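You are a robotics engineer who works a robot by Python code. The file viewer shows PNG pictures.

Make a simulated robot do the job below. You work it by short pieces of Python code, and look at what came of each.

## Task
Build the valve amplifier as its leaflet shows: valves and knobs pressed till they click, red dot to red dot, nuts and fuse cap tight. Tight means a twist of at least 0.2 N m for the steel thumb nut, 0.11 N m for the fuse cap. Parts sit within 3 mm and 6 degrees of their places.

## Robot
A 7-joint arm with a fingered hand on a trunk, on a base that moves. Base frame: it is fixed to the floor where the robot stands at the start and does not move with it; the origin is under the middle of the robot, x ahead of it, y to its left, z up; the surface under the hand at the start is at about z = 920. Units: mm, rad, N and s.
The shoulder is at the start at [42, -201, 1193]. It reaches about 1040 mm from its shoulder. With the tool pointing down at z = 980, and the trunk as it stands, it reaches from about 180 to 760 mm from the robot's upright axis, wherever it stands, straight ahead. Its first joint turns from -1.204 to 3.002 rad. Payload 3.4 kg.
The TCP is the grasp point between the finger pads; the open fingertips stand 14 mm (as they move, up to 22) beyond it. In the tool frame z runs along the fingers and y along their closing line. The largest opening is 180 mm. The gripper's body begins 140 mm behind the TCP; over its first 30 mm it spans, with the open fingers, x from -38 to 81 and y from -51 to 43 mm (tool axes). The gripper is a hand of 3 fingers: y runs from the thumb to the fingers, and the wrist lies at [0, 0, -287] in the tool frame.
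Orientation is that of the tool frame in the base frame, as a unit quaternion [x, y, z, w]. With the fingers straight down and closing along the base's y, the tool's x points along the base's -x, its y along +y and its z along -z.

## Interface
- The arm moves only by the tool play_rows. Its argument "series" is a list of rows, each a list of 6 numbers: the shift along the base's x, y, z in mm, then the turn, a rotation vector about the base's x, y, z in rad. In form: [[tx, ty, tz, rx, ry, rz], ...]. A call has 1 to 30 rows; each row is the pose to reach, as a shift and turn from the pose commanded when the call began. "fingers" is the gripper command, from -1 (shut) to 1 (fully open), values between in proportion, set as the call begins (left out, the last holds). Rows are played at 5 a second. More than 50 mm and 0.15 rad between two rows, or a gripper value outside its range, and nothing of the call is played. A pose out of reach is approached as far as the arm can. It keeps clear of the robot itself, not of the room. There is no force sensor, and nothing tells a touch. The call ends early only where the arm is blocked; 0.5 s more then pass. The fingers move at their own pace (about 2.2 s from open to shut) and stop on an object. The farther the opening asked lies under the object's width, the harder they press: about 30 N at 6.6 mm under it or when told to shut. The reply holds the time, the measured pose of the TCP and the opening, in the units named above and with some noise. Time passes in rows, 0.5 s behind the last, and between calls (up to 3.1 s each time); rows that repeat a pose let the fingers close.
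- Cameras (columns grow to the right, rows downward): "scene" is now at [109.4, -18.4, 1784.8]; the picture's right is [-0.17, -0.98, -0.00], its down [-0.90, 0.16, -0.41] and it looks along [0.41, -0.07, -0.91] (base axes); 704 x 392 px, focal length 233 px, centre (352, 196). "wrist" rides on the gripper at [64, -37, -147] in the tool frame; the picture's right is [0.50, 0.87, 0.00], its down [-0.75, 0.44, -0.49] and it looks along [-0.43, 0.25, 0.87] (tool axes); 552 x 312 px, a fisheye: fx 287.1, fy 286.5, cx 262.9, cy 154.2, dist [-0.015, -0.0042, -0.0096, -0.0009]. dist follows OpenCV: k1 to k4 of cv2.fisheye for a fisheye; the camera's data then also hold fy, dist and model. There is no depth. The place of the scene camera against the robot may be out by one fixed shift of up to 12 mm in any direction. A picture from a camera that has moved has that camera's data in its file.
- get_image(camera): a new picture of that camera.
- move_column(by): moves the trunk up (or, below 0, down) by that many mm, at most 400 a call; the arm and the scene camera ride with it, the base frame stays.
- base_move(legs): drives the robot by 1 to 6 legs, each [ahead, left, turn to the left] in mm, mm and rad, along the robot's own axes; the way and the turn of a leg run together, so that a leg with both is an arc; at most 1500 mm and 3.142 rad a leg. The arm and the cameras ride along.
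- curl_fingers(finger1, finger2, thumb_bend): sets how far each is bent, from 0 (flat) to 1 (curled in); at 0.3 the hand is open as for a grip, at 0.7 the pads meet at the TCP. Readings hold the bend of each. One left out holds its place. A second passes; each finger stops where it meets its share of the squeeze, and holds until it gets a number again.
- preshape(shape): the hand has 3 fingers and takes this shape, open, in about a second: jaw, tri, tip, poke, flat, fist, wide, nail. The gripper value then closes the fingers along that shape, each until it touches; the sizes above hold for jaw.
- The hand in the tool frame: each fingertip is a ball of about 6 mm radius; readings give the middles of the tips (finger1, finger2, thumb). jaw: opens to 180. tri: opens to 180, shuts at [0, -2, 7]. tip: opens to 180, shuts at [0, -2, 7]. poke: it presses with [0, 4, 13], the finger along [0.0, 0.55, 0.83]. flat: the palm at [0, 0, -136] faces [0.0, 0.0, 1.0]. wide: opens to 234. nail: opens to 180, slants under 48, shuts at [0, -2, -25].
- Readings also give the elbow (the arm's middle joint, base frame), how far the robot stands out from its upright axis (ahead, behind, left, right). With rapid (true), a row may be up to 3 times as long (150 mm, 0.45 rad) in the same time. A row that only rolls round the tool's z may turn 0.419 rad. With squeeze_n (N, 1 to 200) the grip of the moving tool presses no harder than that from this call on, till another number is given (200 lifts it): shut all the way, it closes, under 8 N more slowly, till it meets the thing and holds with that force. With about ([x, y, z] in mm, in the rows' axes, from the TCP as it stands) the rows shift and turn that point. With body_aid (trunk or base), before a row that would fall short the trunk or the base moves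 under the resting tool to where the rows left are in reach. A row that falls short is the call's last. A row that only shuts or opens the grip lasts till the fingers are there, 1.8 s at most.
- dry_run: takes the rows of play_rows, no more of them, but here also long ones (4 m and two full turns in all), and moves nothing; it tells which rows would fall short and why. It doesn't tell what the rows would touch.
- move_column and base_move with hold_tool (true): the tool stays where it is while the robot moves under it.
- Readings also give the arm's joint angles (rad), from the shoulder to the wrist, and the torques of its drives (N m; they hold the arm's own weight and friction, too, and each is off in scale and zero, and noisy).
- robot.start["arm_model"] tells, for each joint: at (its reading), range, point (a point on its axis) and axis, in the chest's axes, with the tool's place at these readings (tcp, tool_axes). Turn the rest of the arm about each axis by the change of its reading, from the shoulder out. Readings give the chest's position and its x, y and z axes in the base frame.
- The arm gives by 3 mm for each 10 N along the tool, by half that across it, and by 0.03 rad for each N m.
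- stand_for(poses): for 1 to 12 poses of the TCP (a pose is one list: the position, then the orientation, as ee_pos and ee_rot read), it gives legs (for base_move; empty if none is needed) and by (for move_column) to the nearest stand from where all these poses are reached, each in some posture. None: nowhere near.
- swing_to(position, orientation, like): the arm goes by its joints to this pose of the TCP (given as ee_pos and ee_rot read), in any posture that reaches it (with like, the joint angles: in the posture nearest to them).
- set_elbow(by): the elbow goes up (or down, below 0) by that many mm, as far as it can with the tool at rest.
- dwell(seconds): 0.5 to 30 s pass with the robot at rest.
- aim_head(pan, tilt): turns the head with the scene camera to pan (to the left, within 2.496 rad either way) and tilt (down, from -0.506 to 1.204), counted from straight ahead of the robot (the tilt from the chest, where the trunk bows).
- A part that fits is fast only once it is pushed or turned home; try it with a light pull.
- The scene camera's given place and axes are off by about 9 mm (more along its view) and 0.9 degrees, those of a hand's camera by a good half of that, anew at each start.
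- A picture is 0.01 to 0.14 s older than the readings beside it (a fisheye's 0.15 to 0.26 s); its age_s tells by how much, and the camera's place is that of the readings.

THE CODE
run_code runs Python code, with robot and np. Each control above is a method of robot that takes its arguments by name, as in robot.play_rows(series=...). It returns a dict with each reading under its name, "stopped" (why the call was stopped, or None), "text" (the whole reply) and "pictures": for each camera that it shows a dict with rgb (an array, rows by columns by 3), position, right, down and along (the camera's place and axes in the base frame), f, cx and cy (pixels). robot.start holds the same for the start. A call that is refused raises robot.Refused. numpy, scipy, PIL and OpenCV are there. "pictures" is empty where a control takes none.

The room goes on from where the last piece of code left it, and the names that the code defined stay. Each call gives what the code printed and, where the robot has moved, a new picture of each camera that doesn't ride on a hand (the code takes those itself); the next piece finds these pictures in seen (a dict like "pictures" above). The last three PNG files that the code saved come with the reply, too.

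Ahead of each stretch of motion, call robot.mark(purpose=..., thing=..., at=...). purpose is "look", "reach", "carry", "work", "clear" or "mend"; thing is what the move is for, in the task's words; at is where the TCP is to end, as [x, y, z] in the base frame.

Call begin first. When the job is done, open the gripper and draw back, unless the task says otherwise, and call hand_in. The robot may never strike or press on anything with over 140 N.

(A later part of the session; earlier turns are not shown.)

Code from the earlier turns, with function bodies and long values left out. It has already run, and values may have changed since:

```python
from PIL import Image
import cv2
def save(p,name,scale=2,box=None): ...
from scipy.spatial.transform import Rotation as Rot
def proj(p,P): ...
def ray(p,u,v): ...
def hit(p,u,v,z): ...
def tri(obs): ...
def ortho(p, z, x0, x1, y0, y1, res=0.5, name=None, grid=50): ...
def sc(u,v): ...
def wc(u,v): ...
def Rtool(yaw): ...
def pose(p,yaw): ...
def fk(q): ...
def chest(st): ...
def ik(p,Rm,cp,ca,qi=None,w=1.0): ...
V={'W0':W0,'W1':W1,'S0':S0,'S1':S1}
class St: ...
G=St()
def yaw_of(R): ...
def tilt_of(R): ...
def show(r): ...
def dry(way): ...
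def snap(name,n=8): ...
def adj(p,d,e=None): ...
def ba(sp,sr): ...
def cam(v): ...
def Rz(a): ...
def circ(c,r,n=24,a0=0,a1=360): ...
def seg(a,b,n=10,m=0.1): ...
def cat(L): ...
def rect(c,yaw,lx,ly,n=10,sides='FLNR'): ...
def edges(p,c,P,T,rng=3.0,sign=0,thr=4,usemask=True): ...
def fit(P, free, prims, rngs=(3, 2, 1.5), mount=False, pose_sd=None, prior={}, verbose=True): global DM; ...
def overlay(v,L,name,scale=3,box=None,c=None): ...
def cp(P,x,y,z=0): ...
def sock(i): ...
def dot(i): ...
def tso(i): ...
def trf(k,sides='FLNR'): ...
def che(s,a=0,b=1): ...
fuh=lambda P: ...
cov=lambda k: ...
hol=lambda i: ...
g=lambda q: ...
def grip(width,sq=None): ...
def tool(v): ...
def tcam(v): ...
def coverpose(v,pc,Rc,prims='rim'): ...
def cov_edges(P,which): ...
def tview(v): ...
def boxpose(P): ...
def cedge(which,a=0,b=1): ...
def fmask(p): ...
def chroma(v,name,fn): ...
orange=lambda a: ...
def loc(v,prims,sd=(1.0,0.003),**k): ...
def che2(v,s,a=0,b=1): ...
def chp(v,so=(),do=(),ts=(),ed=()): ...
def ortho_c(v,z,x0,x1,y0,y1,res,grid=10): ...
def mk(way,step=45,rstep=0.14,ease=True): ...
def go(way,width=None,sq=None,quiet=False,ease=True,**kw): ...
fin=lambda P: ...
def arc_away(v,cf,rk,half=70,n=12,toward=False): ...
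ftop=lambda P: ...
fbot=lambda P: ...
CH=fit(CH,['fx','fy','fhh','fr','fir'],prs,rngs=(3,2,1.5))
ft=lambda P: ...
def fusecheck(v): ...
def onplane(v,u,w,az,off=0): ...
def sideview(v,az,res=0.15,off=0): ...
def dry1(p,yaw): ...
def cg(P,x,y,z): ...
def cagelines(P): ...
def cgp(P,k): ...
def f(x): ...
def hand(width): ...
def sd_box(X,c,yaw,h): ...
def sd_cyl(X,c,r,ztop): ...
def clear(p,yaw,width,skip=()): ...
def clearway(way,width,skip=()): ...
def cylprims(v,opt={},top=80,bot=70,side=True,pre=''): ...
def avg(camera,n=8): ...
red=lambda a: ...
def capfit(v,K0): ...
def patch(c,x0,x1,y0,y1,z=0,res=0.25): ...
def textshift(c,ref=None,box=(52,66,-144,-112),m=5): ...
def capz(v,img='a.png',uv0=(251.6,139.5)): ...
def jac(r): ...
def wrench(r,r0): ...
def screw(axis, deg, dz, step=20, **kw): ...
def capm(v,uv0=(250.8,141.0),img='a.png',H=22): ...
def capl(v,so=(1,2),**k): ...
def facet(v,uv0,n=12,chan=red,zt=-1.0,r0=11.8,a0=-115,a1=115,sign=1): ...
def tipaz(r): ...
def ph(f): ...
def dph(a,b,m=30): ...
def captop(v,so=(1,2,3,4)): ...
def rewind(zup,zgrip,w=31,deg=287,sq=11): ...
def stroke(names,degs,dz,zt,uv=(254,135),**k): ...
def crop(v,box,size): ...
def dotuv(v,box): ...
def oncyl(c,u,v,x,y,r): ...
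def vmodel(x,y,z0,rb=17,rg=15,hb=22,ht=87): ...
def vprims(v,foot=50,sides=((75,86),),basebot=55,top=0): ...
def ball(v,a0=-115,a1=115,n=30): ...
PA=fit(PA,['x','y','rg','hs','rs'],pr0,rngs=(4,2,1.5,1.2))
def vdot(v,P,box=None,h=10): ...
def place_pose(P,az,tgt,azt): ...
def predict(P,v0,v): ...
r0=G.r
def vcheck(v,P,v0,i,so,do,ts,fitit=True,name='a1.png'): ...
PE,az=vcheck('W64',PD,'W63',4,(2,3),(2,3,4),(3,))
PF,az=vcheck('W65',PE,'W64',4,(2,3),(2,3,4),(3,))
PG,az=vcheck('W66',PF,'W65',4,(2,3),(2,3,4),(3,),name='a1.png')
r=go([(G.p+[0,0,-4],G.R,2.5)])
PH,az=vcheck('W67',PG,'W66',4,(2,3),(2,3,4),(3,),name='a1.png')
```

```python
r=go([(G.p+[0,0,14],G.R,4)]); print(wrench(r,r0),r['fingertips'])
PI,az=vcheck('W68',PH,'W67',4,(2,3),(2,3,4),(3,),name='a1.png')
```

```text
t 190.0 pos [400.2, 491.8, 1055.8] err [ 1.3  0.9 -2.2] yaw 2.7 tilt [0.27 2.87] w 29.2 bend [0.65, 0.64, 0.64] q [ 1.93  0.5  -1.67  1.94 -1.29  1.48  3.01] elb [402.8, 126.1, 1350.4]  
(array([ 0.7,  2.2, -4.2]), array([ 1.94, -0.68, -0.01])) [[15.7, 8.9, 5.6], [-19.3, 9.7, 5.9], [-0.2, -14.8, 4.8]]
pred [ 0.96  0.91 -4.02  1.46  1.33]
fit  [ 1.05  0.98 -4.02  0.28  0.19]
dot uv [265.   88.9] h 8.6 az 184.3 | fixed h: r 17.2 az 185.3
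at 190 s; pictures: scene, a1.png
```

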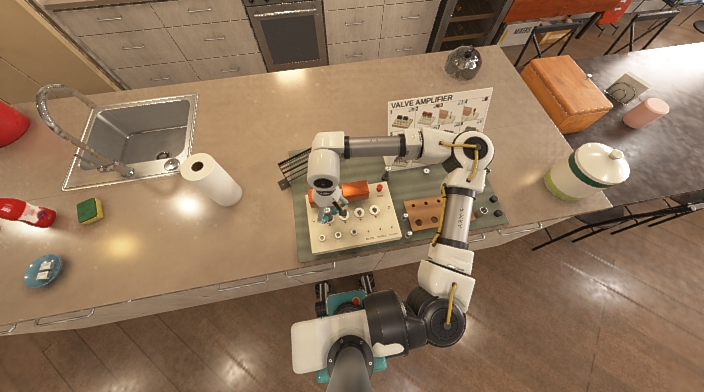

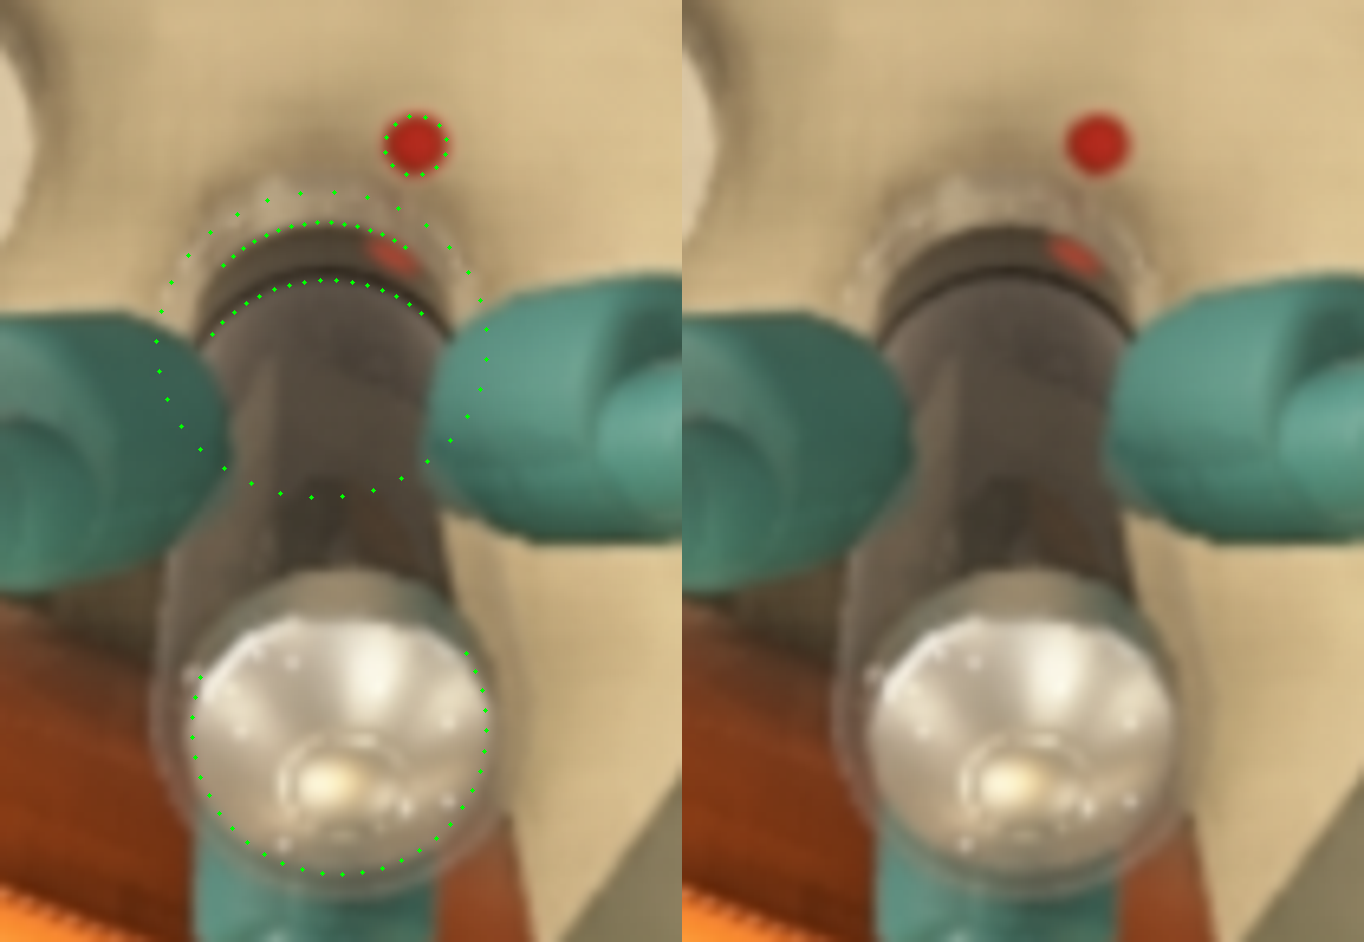

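```python
robot.mark(purpose='clear',thing='big valve',at=[float(G.p[0]),float(G.p[1]),1115])
r=go([(G.p+[0,0,-3],G.R)],width=52,ease=False,quiet=True); print(r['width'])
if r['width']<42: r=grip(52); 
robot.mark(purpose='reach',thing='big valve',at=[374.5,8.5,1012])
r=go([(G.p+[0,1,62],G.R,32),((398,420,1120),5),((376,50,1085),5),((374.2,8,1062),5,30)],width=54)
snap('W69'); save(V['W69'],'a1.png',2.5)
```

```text
44.7
t 194.8 pos [373.0, 7.8, 1060.3] err [-1.2 -0.2 -1.7] yaw 4.9 tilt [-0.12  0.11] w 54.6 bend [0.58, 0.58, 0.58] q [ 1.92  1.7  -1.56  1.95 -1.48  1.9   1.82] elb [66.6, -129.6, 1236.0]
at 195 s; pictures: scene, a1.png
```

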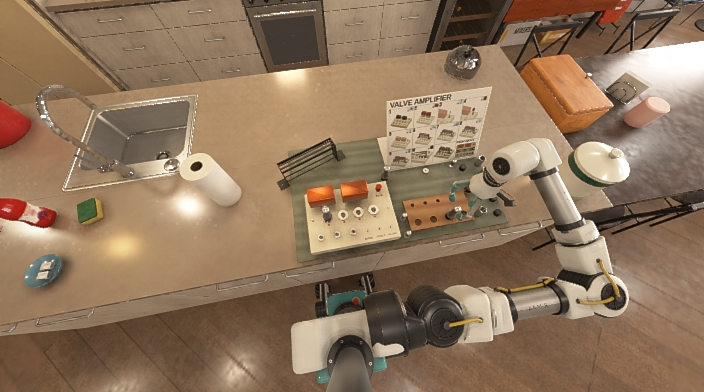

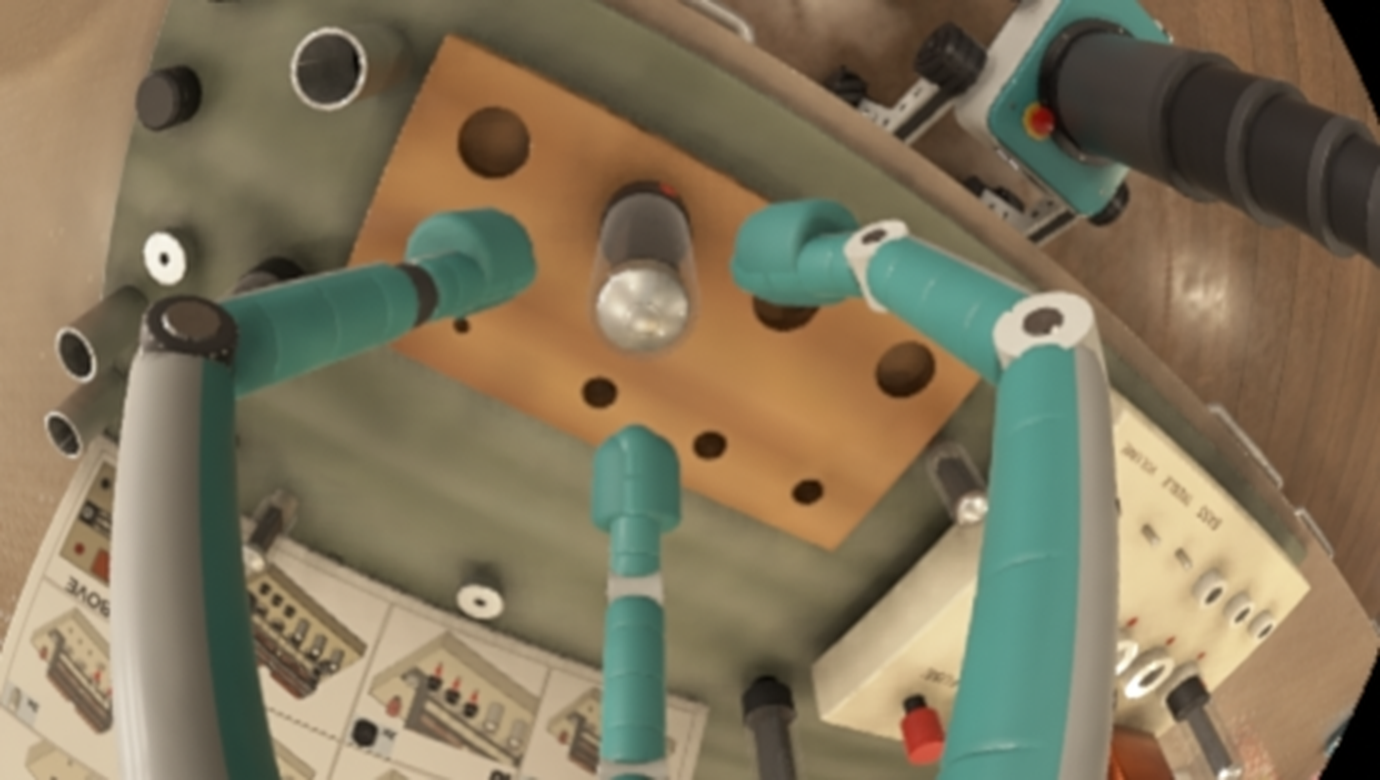

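```python
v='W69'
PV=dict(PA,x=376,y=11,z0=943,rb=16.4)
pr0=vprims(v,foot=65,sides=((55,75),),basebot=0)+[ball(v)]
PV=fit(PV,['x','y','rg','hs','rs'],pr0,rngs=(4,2,1.5,1.2)); az=vdot(v,PV); print(tool(v)[0])
a=overlay(v,[q[1](PV) for q in pr0]+[circ([PV['x'],PV['y'],943],16.4,24)],None,9,(222,55,295,155))
b=overlay('W60',[circ([PV['x'],PV['y'],943],16.4,24),circ([PV['x'],PV['y'],963],15.9,24),ball('W60',-180,180)[1](PV)],None,9,(285,85,360,185))
Image.fromarray(np.hstack([a,b])).save('a1.png')
S=cp(CH,0,90,11.7)
overlay(v,[circ(S,20,16),circ(S+[0,0,20],15.9,16),circ(S,16.4,16)],'a2.png',14,(450,255,500,312))
```

```text
n 59 med|res| px 0.25 cost 35 x=374.73(0.15) y=11.13(0.11) rg=15.86(0.11) hs=85.04(0.61) rs=11.96(0.09)
dot uv [266.8  75.5] h 8.8 az 184.6 | fixed h: r 17.0 az 185.2
[ 371.72679097    8.35884645 1061.10908295]
at 195 s; pictures: a1.png, a2.png
```

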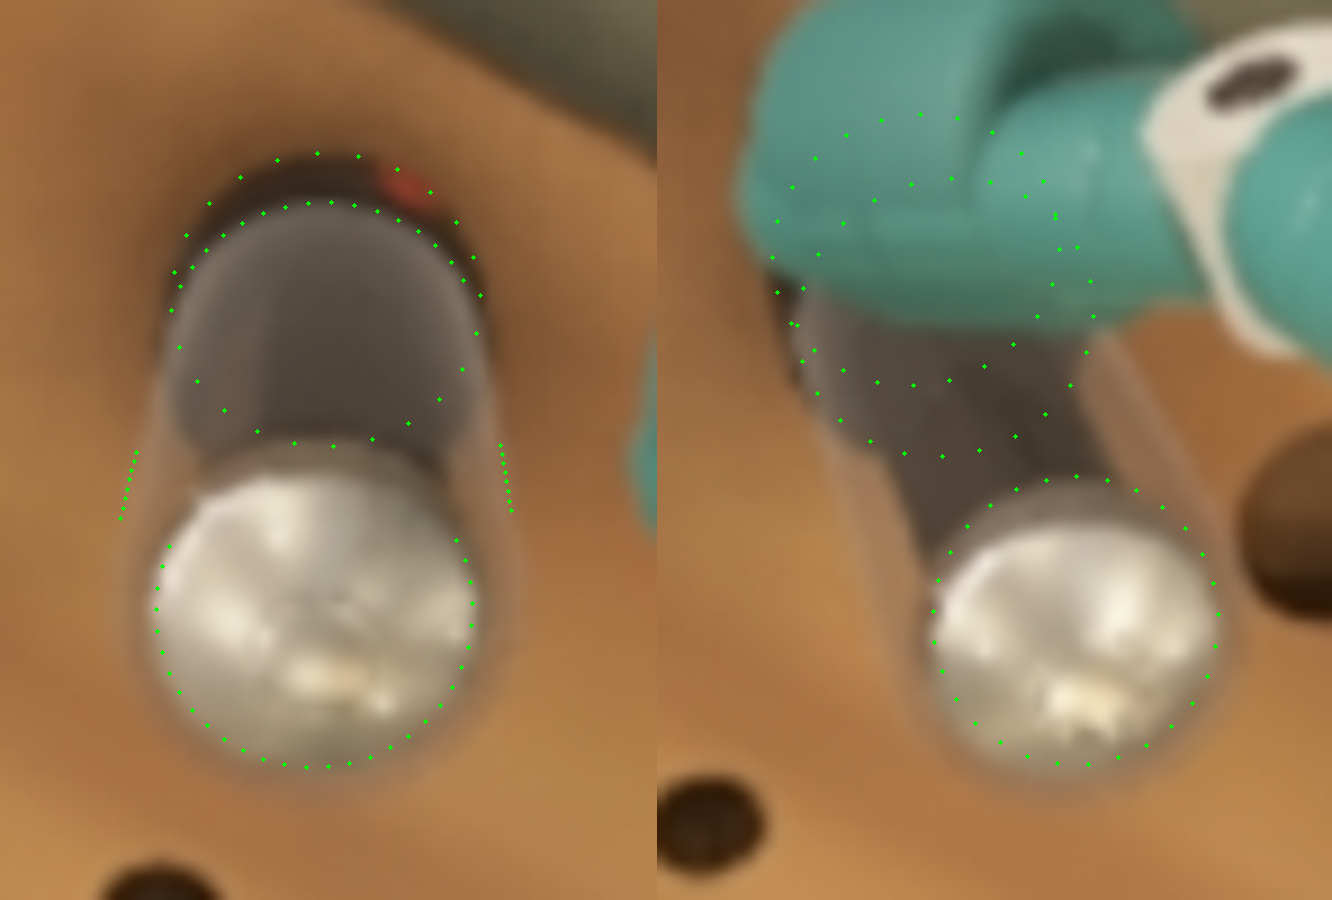

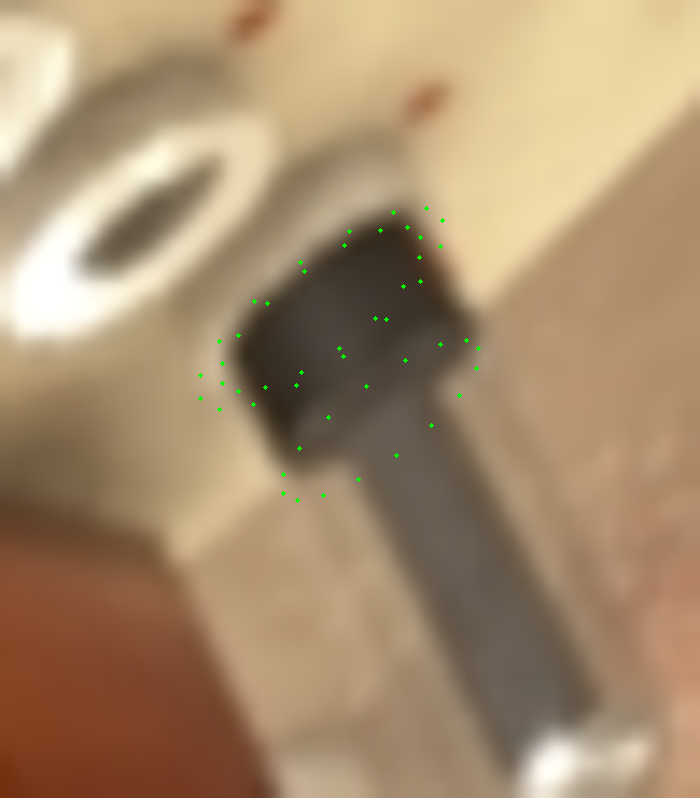

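```python
r=go([((373.2,7.6,1012),5,25)],width=50)
def centre_check(v,P,yaw=None):
    snap(v); pr=vprims(v,foot=60,sides=(),basebot=0)+[ball(v)]
    Q=fit(dict(P,tx=0,ty=0),['x','y','hs'],pr,rngs=(4,2,1.5,1.2)); az=vdot(v,Q); T,R=tool(v); y=yaw_of(R)
    d=np.array([Q['x'],Q['y'],0])-T*[1,1,0]-Rot.from_euler('z',y-5,degrees=True).apply([1.9,2.9,0]); print('shift needed',d.round(2))
    overlay(v,[q[1](Q) for q in pr],'a1.png',6,(190,60,330,200)); return Q,az,d
PV,az,d=centre_check('W70',PV)
```

```text
t 196.2 pos [373.9, 8.1, 1012.1] err [0.7 0.5 0.1] yaw 4.9 tilt [-0.11 -0.  ] w 48.2 bend [0.59, 0.59, 0.59] q [ 1.85  1.73 -1.61  1.98 -1.53  1.77  1.82] elb [56.2, -130.4, 1233.6]  
n 46 med|res| px 0.30 cost 33 x=375.33(0.07) y=11.87(0.06) hs=84.48(0.17)
dot uv [269.   89.9] h 8.6 az 185.6 | fixed h: r 17.1 az 186.4
shift needed [0.48 0.42 0.  ]
at 196 s; pictures: scene, a1.png
```

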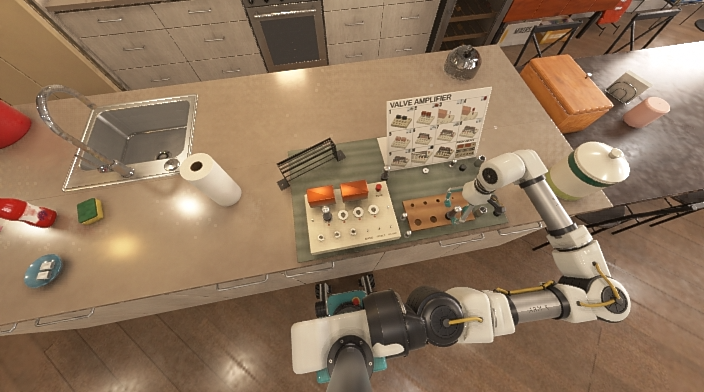

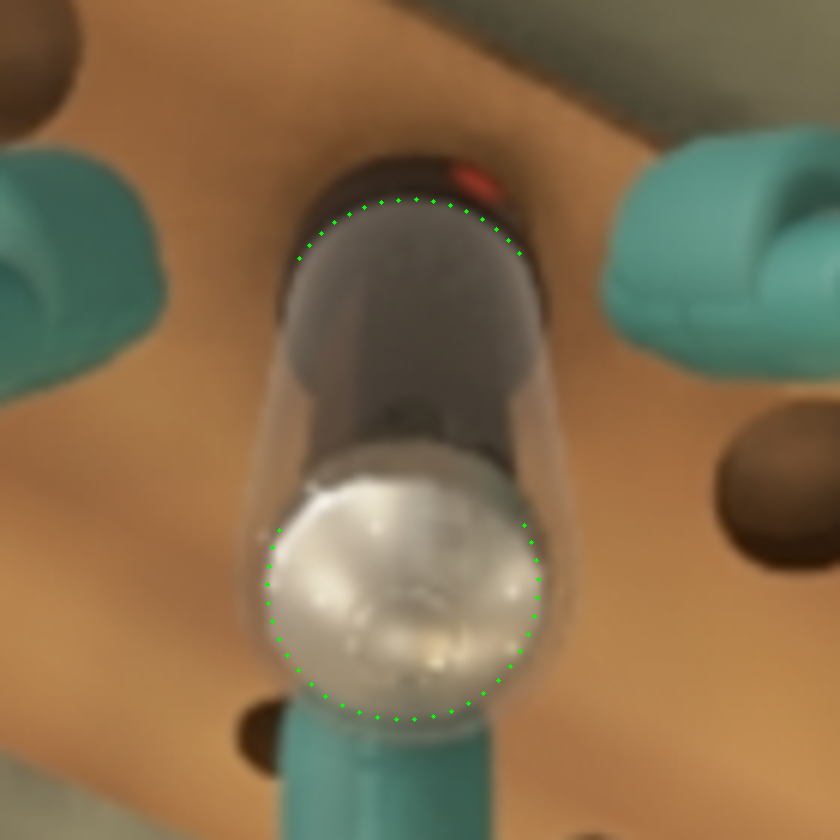

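```python
r=grip(15,23); print(r['fingertips'])
S=cp(CH,0,90,11.6)
VM=dict(x=S[0],y=S[1],z0=S[2],rb=16.5,rg=15.9,hb=18.5,hs=83,rs=12.12,tx=0,ty=0)
for v in ('W66','W68'):
    Q=fit(VM,['rb','hb','hs','rs'],vprims(v,sides=(),basebot=45)+[ball(v)],rngs=(3,2,1.5,1.2))
VM=Q
def inhand(v,P):
    snap(v); pr=vprims(v,sides=(),basebot=45)+[ball(v)]
    Q=fit(P,['x','y','tx','ty'],pr,rngs=(4,2,1.5,1.2)); az=vdot(v,Q,h=8.5); overlay(v,[q[1](Q) for q in pr],'a1.png',6,(190,60,330,200)); return Q,az
PB,az=inhand('W71',dict(VM,x=374.7,y=11.4,z0=946))
```

```text
t 197.6 pos [374.0, 8.3, 1012.0] err [0.8 0.7 0. ] yaw 4.9 tilt [-0.11 -0.  ] w 25.0 bend [0.64, 0.64, 0.65] q [ 1.85  1.73 -1.61  1.99 -1.53  1.77  1.82] elb [56.2, -130.4, 1233.6]  
[[16.9, 11.4, 7.7], [-17.5, 8.5, 7.0], [-0.3, -14.7, 6.1]]
n 62 med|res| px 0.25 cost 36 rb=16.21(0.07) hb=18.43(0.21) hs=80.77(0.22) rs=12.30(0.09)
n 62 med|res| px 0.30 cost 51 rb=16.05(0.07) hb=19.87(0.21) hs=83.51(0.25) rs=12.02(0.10)
n 62 med|res| px 0.22 cost 43 x=374.29(0.12) y=9.65(0.12) tx=-2.24(0.17) ty=2.93(0.19)
dot uv [268.6  88.9] h 9.5 az 183.3 | fixed h: r 16.6 az 182.7
at 198 s; pictures: scene, a1.png
```

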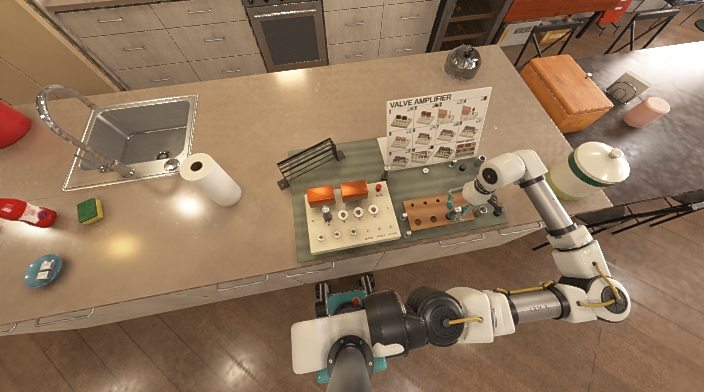

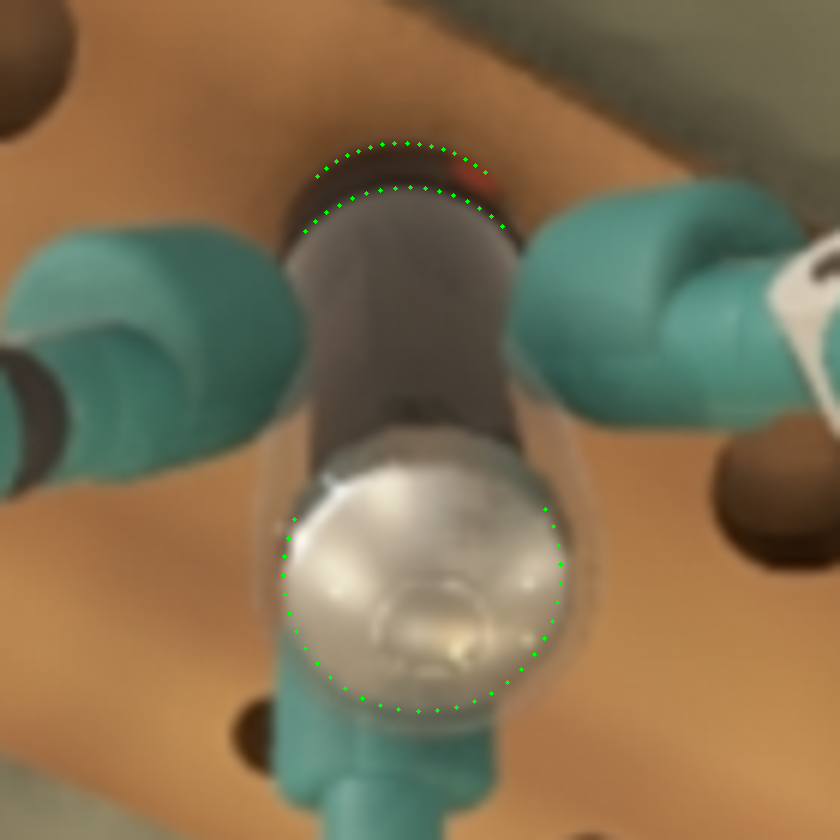

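```python
def SK(i): return cp(CH,0,(i-2.5)*60,11.6)
p,R=place_pose(PB,az,SK(3)+[0,0,20],185); p=p-[0.8,0.6,1.4]; print(p,yaw_of(R),tilt_of(R))
robot.mark(purpose='carry',thing='big valve',at=[float(v) for v in p-[0,0,20]])
r=go([(G.p+[0,0,16],G.R,8),(G.p+[2,10,55],G.R,40),((382,80,1105),R),((p[0],p[1]-50,1102),R),((p[0],p[1],1090),R,30),(p,R,12)]); r0=r
def vcheck(v,P,v0,i,so,do,ts,name='a1.png',extra=[]):
    snap(v); loc(v,[q[1:] for q in chp(v,so,do,ts)]+extra,rngs=(4,2.5,1.5),verbose=False)
    Q=predict(P,v0,v); S=SK(i); print('pred',np.round([Q['x']-S[0],Q['y']-S[1],Q['z0']-S[2],Q['tx'],Q['ty']],2))
    pr=vprims(v,sides=(),basebot=45)+[ball(v)]
    Q=fit(Q,['x','y','tx','ty'],pr,rngs=(3,2,1.5,1.2),verbose=False); print('fit ',np.round([Q['x']-S[0],Q['y']-S[1],Q['z0']-S[2],Q['tx'],Q['ty']],2)); az=vdot(v,Q,h=9)
    a=overlay(v,[q[1](Q) for q in pr]+[sock(i)(CH),dot(i)(CH)]+[q[1](CH) for q in chp(v,so,do,ts)],None,4.5,(90,0,390,200)); Image.fromarray(a).save(name)
    return Q,az
PC,az=vcheck('W72',PB,'W71',3,(1,2),(1,2,3,4),(2,3))
```

```text
[ 408.1556039   432.42913873 1074.88721793] 7.296000492697431 [-1.35  1.62]
t 201.6 pos [409.7, 433.8, 1075.3] err [1.5 1.4 0.4] yaw 7.4 tilt [-1.25  1.64] w 25.9 bend [0.64, 0.65, 0.65] q [ 1.94  0.64 -1.65  1.96 -1.25  1.56  2.82] elb [376.8, 75.0, 1352.0]  
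pred [ 0.74  1.45 19.56 -0.38 -0.17]
fit  [ 0.59  1.38 19.56 -0.75  2.36]
dot uv [268.2  88.5] h 10.2 az 188.0 | fixed h: r 16.5 az 187.2
at 202 s; pictures: scene, a1.png
```

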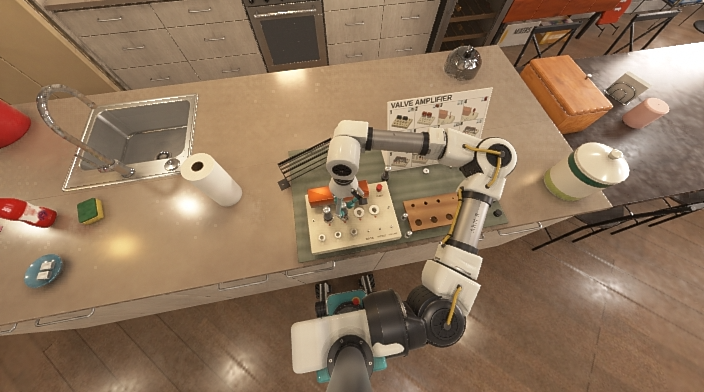

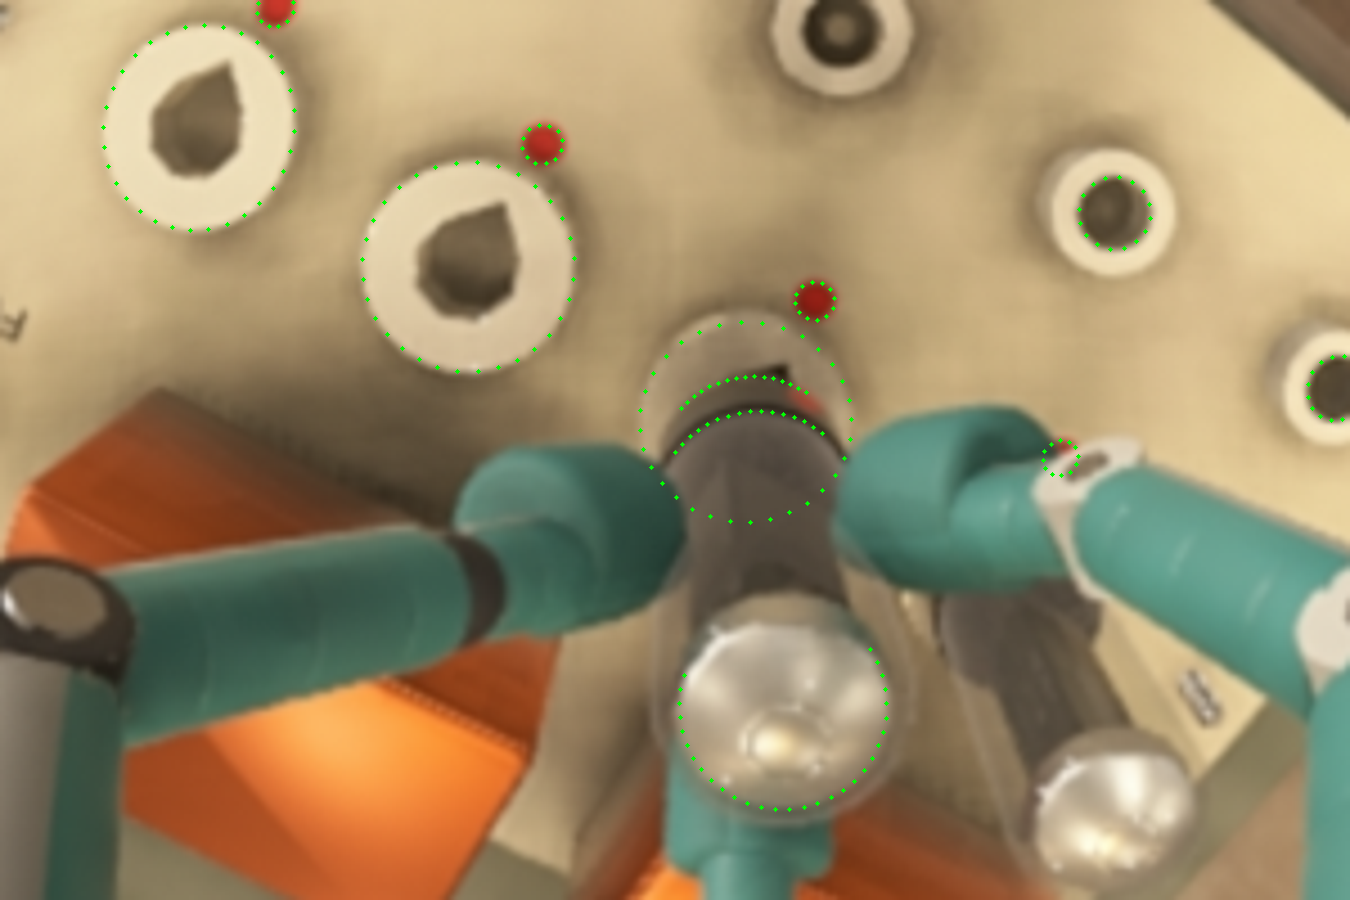

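```python
p,R=place_pose(PC,az-0.5,SK(3)+[0,0,15],185)
r=go([(p,R,5),(p-[0,0,10],R,3)]); print(wrench(r,r0),r['fingertips'])
PD,az=vcheck('W73',PC,'W72',3,(1,2),(2,3),(2,))
```

```text
t 203.5 pos [409.0, 431.6, 1064.3] err [1.2 2.1 4.1] yaw 5.9 tilt [-1.75  2.89] w 25.9 bend [0.64, 0.65, 0.65] q [ 1.92  0.67 -1.66  1.98 -1.27  1.53  2.84] elb [375.7, 67.7, 1339.6]  
(array([-0.4, -2.1,  5.2]), array([-1.36,  0.05,  0.13])) [[17.4, 10.8, 7.0], [-17.3, 10.3, 6.3], [0.1, -13.9, 6.5]]
pred [-0.8   0.12  7.18  0.02  0.13]
fit  [-0.05  0.09  7.18 -0.74  0.46]
dot uv [267.9  88.9] h 8.9 az 185.5 | fixed h: r 16.8 az 185.6
at 204 s; pictures: scene, a1.png
```

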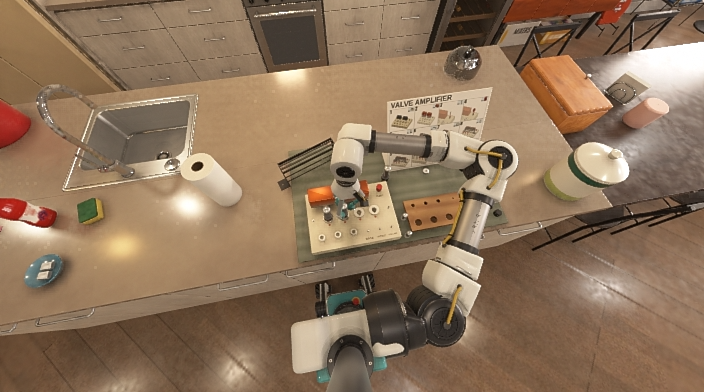

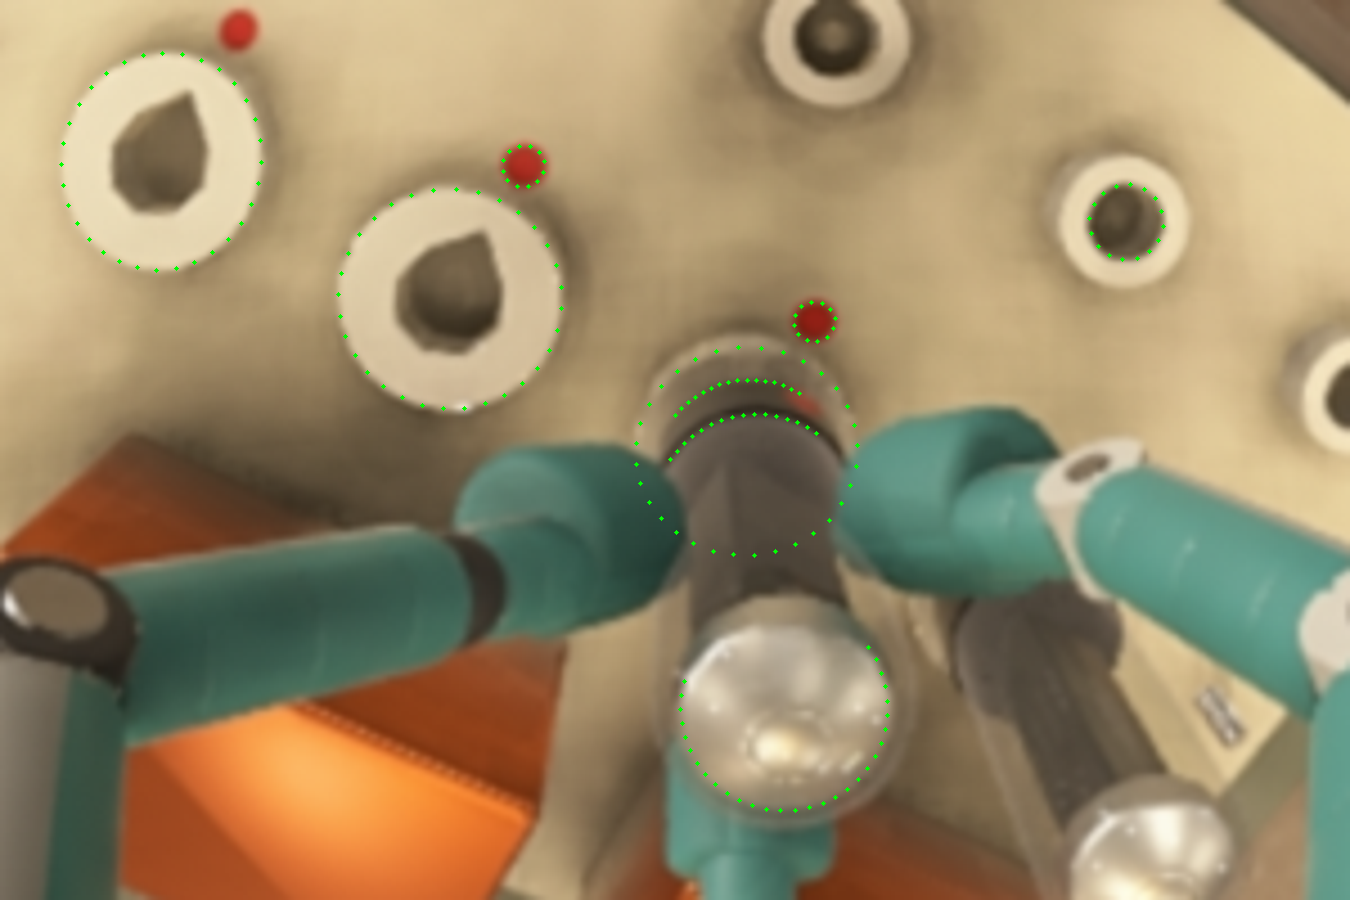

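```python
robot.mark(purpose='work',thing='big valve',at=[float(v) for v in G.p-[0,0,12.5]])
r=go([(G.p+[0.3,0,-13],G.R,3)]); print(wrench(r,r0),r['fingertips'])
PE,az=vcheck('W74',PD,'W73',3,(1,2),(2,3),(2,))
```

```text
t 205.0 pos [410.1, 430.8, 1055.1] err [2.  1.3 7.9] yaw 5.9 tilt [-1.42  3.03] w 26.7 bend [0.64, 0.65, 0.65] q [ 1.9   0.67 -1.66  1.98 -1.29  1.52  2.84] elb [377.7, 65.3, 1332.3]  
(array([ 2.7, -0.6, 15.5]), array([-0.03, -2.18, -0.11])) [[16.8, 11.4, 6.2], [-15.9, 11.1, 6.2], [0.1, -13.9, 6.5]]
pred [ 0.46 -0.37 -0.98 -1.02  0.24]
fit  [ 0.06  0.13 -0.98  0.34 -0.26]
dot uv [268.7  89.1] h 9.2 az 185.5 | fixed h: r 16.8 az 185.4
at 205 s; pictures: scene, a1.png
```

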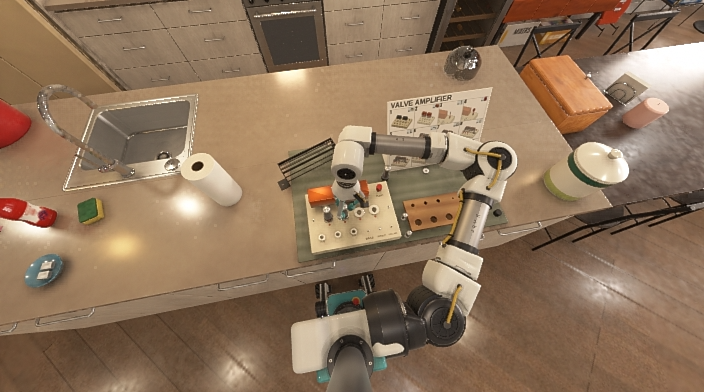

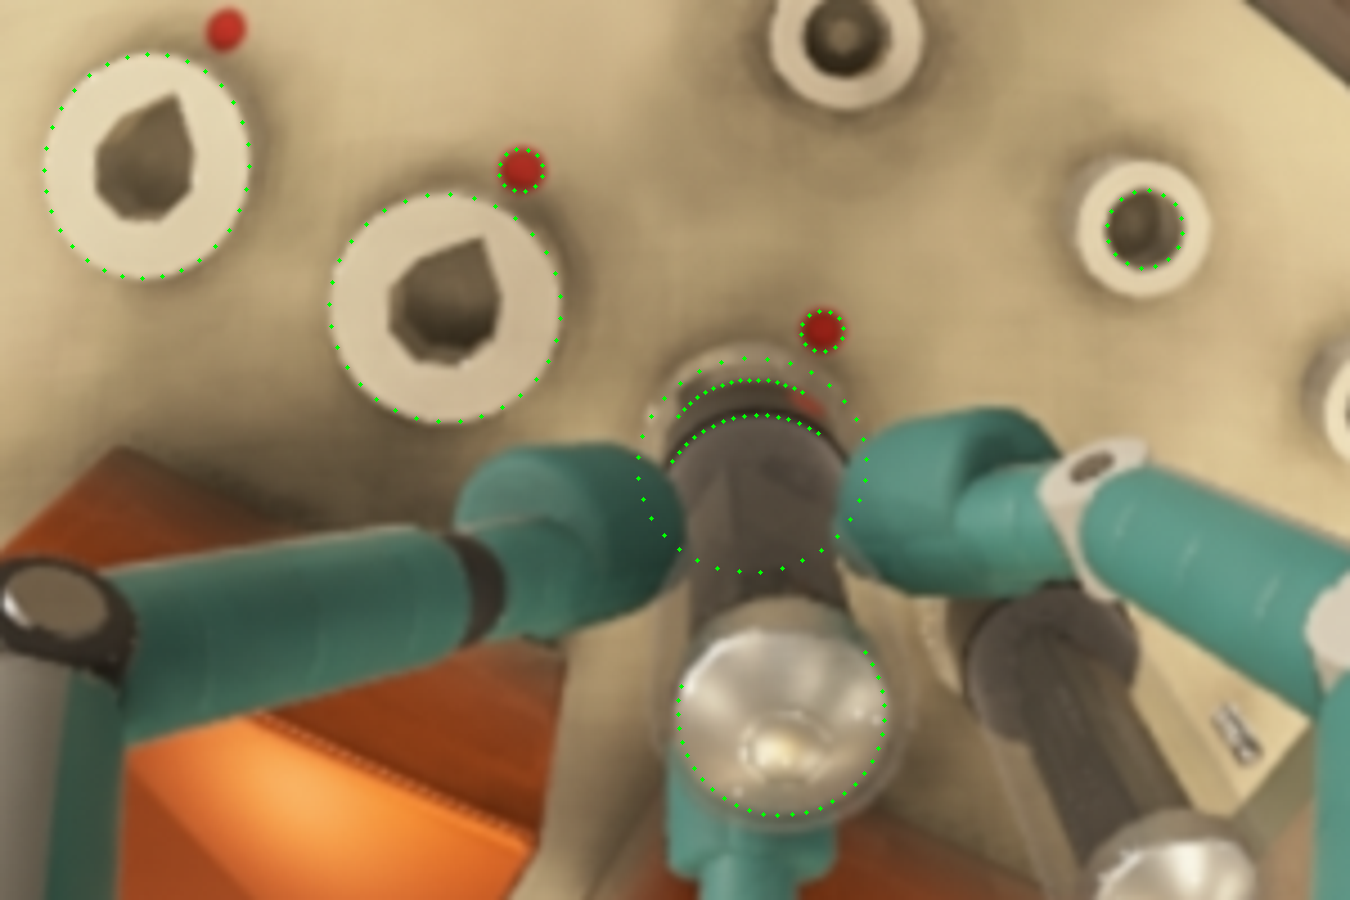

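```python
r=go([(G.p+[0,0,-1.5],G.R),(G.p+[0,0,11.5],G.R,4)]); print(wrench(r,r0),r['fingertips'])
PF,az=vcheck('W75',PE,'W74',3,(1,2),(2,3),(2,))
```

```text
t 206.7 pos [410.3, 430.6, 1057.4] err [ 2.2  1.1 -1.3] yaw 6.0 tilt [-1.74  2.66] w 25.9 bend [0.64, 0.65, 0.65] q [ 1.91  0.67 -1.66  1.98 -1.28  1.53  2.83] elb [378.3, 66.4, 1337.2]  
(array([-0.5, -1. , -7.3]), array([-0.66,  0.19,  0.16])) [[17.5, 11.0, 6.2], [-16.1, 10.6, 7.6], [0.1, -13.9, 6.5]]
pred [ 0.85 -0.63  0.7   0.81  0.2 ]
fit  [-0.18 -0.09  0.7   1.32 -1.58]
dot uv [269.9  88.7] h 10.2 az 185.7 | fixed h: r 16.6 az 184.8
at 207 s; pictures: scene, a1.png
```

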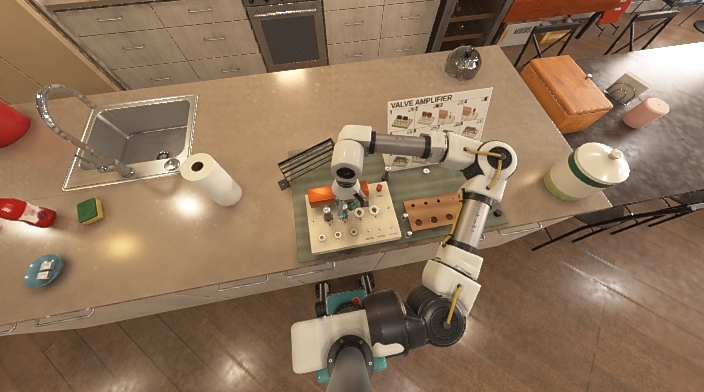

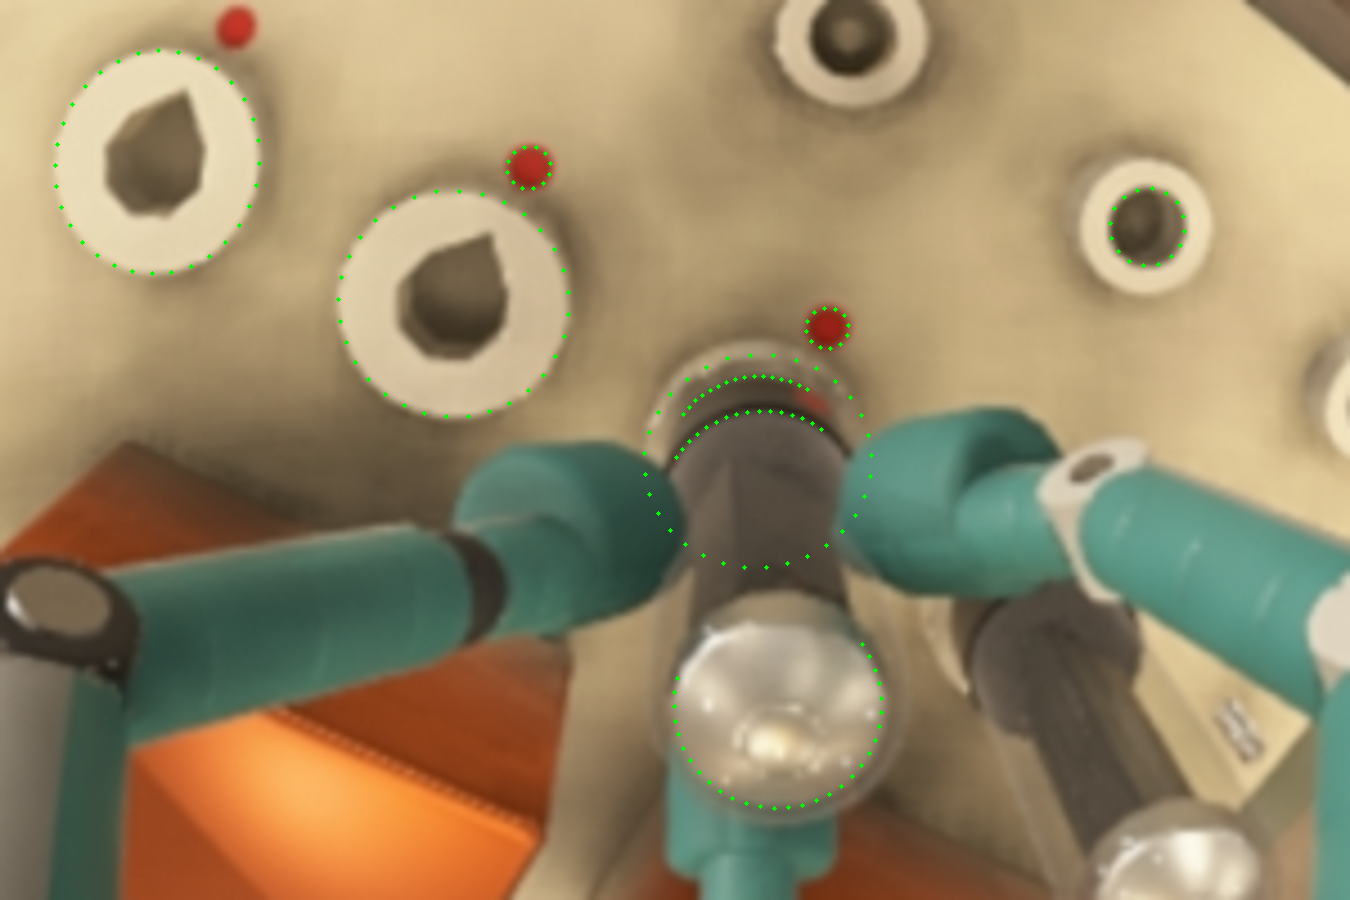

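```python
robot.mark(purpose='clear',thing='big valve',at=[float(G.p[0]),float(G.p[1]),1115])
r=go([(G.p+[0,0,-2],G.R)],width=54,ease=False,quiet=True); print(r['width'])
if r['width']<42: r=grip(54)
def goff(y): return Rot.from_euler('z',y-5,degrees=True).apply([1.0,2.6,0])
tg=np.array([578.2,242.5,0])-goff(250)-[1,1,0]
robot.mark(purpose='reach',thing='big valve',at=[float(tg[0]),float(tg[1]),1006])
a=G.p+[0,1,58]; b=np.array([tg[0]-4,tg[1]+5,1085])
r=go([(a,G.R,30),(a+(b-a)*0.5+[0,0,12],124,45,0.149),(b,243,45,0.149)],width=56,ease=False)
r=go([((tg[0],tg[1],1062),250,20)])
snap('W76'); save(V['W76'],'a1.png',2.5)
```

```text
54.6
t 215.3 pos [572.6, 248.0, 1084.0] err [ 1.3 -0.5 -1. ] yaw -117.1 tilt [-0.02  0.26] w 56.6 bend [0.58, 0.58, 0.57] q [ 1.73  0.89 -1.41  1.54 -1.5   1.83 -1.93] elb [336.7, -0.8, 1280.7]  
t 216.4 pos [575.4, 243.7, 1061.4] err [ 0.1  0.2 -0.6] yaw -110.1 tilt [-0.2   0.28] w 56.6 bend [0.58, 0.58, 0.57] q [ 1.7   0.9  -1.42  1.55 -1.52  1.79 -2.06] elb [336.5, -4.6, 1271.1]
at 216 s; pictures: scene, a1.png
```

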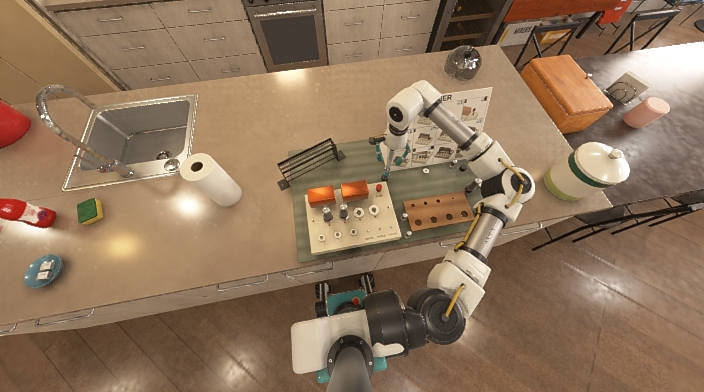

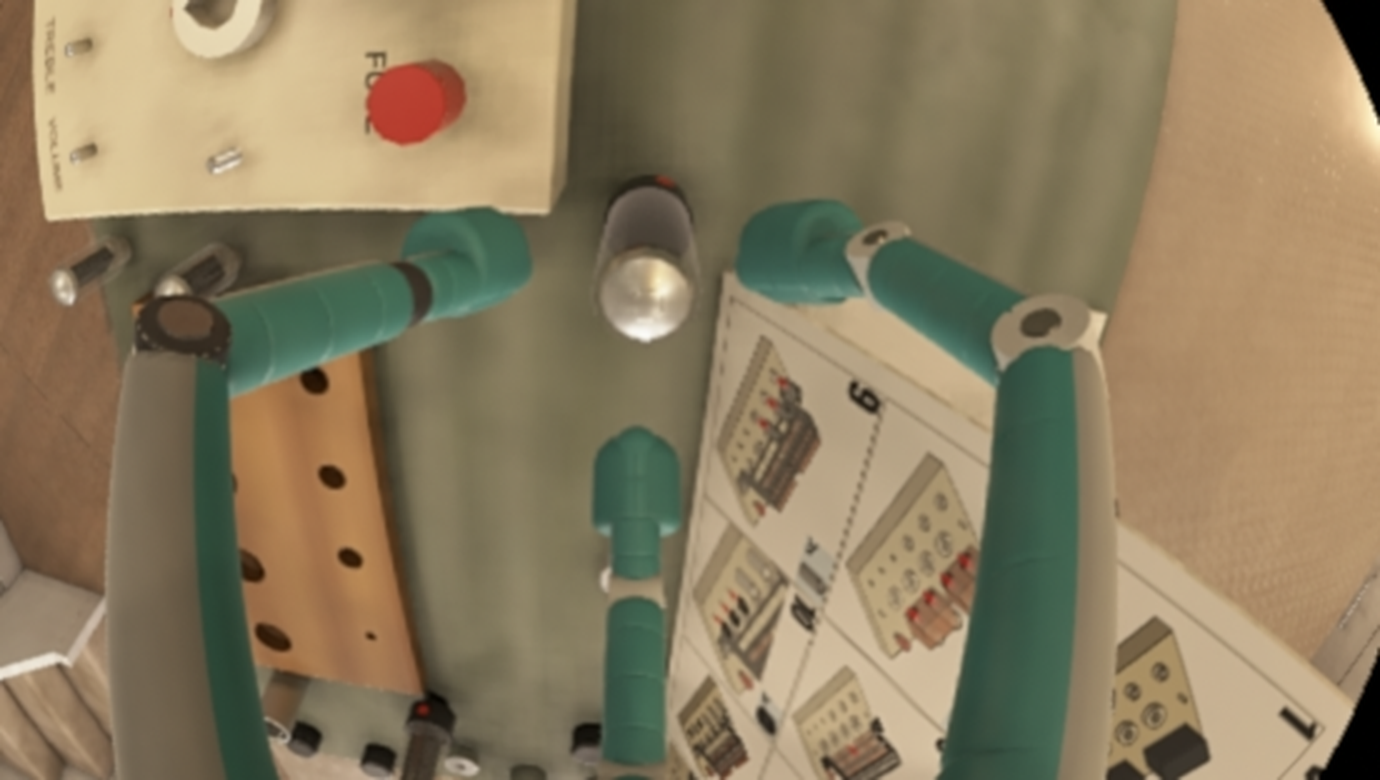

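```python
v='W76'
P3=dict(VM,x=578.6,y=242.5,z0=942)
pr=vprims(v,foot=60,sides=(),basebot=0)+[ball(v)]
for v2 in ('W5','W23'): pr+=vprims(v2,foot=60,sides=(),basebot=60)
P3=fit(P3,['x','y','z0','hs'],pr,rngs=(4,2,1.5,1.2)); az=vdot(v,P3,h=9); print(tool(v)[0])
ims=[overlay(w,[q[1](P3) for q in pr if q[0]==w]+[ball(w,-180,180)[1](P3)],None,box='auto') for w in (v,'W5','W23')]
Image.fromarray(np.hstack([cv2.resize(im,(int(im.shape[1]*600/im.shape[0]),600)) for im in ims])).save('a1.png')
```

```text
n 71 med|res| px 0.31 cost 61 x=576.36(0.07) y=241.46(0.09) z0=941.27(0.14) hs=84.99(0.31)
dot uv [265.3  72.3] h 11.9 az 80.1 | fixed h: r 16.2 az 79.2
[ 574.79612693  243.26420502 1062.35936443]
box (225, 59, 290, 150) scale 10.989
box (0, 119, 119, 255) scale 7.353
box (19, 72, 132, 179) scale 9.346
at 216 s; pictures: a1.png
```

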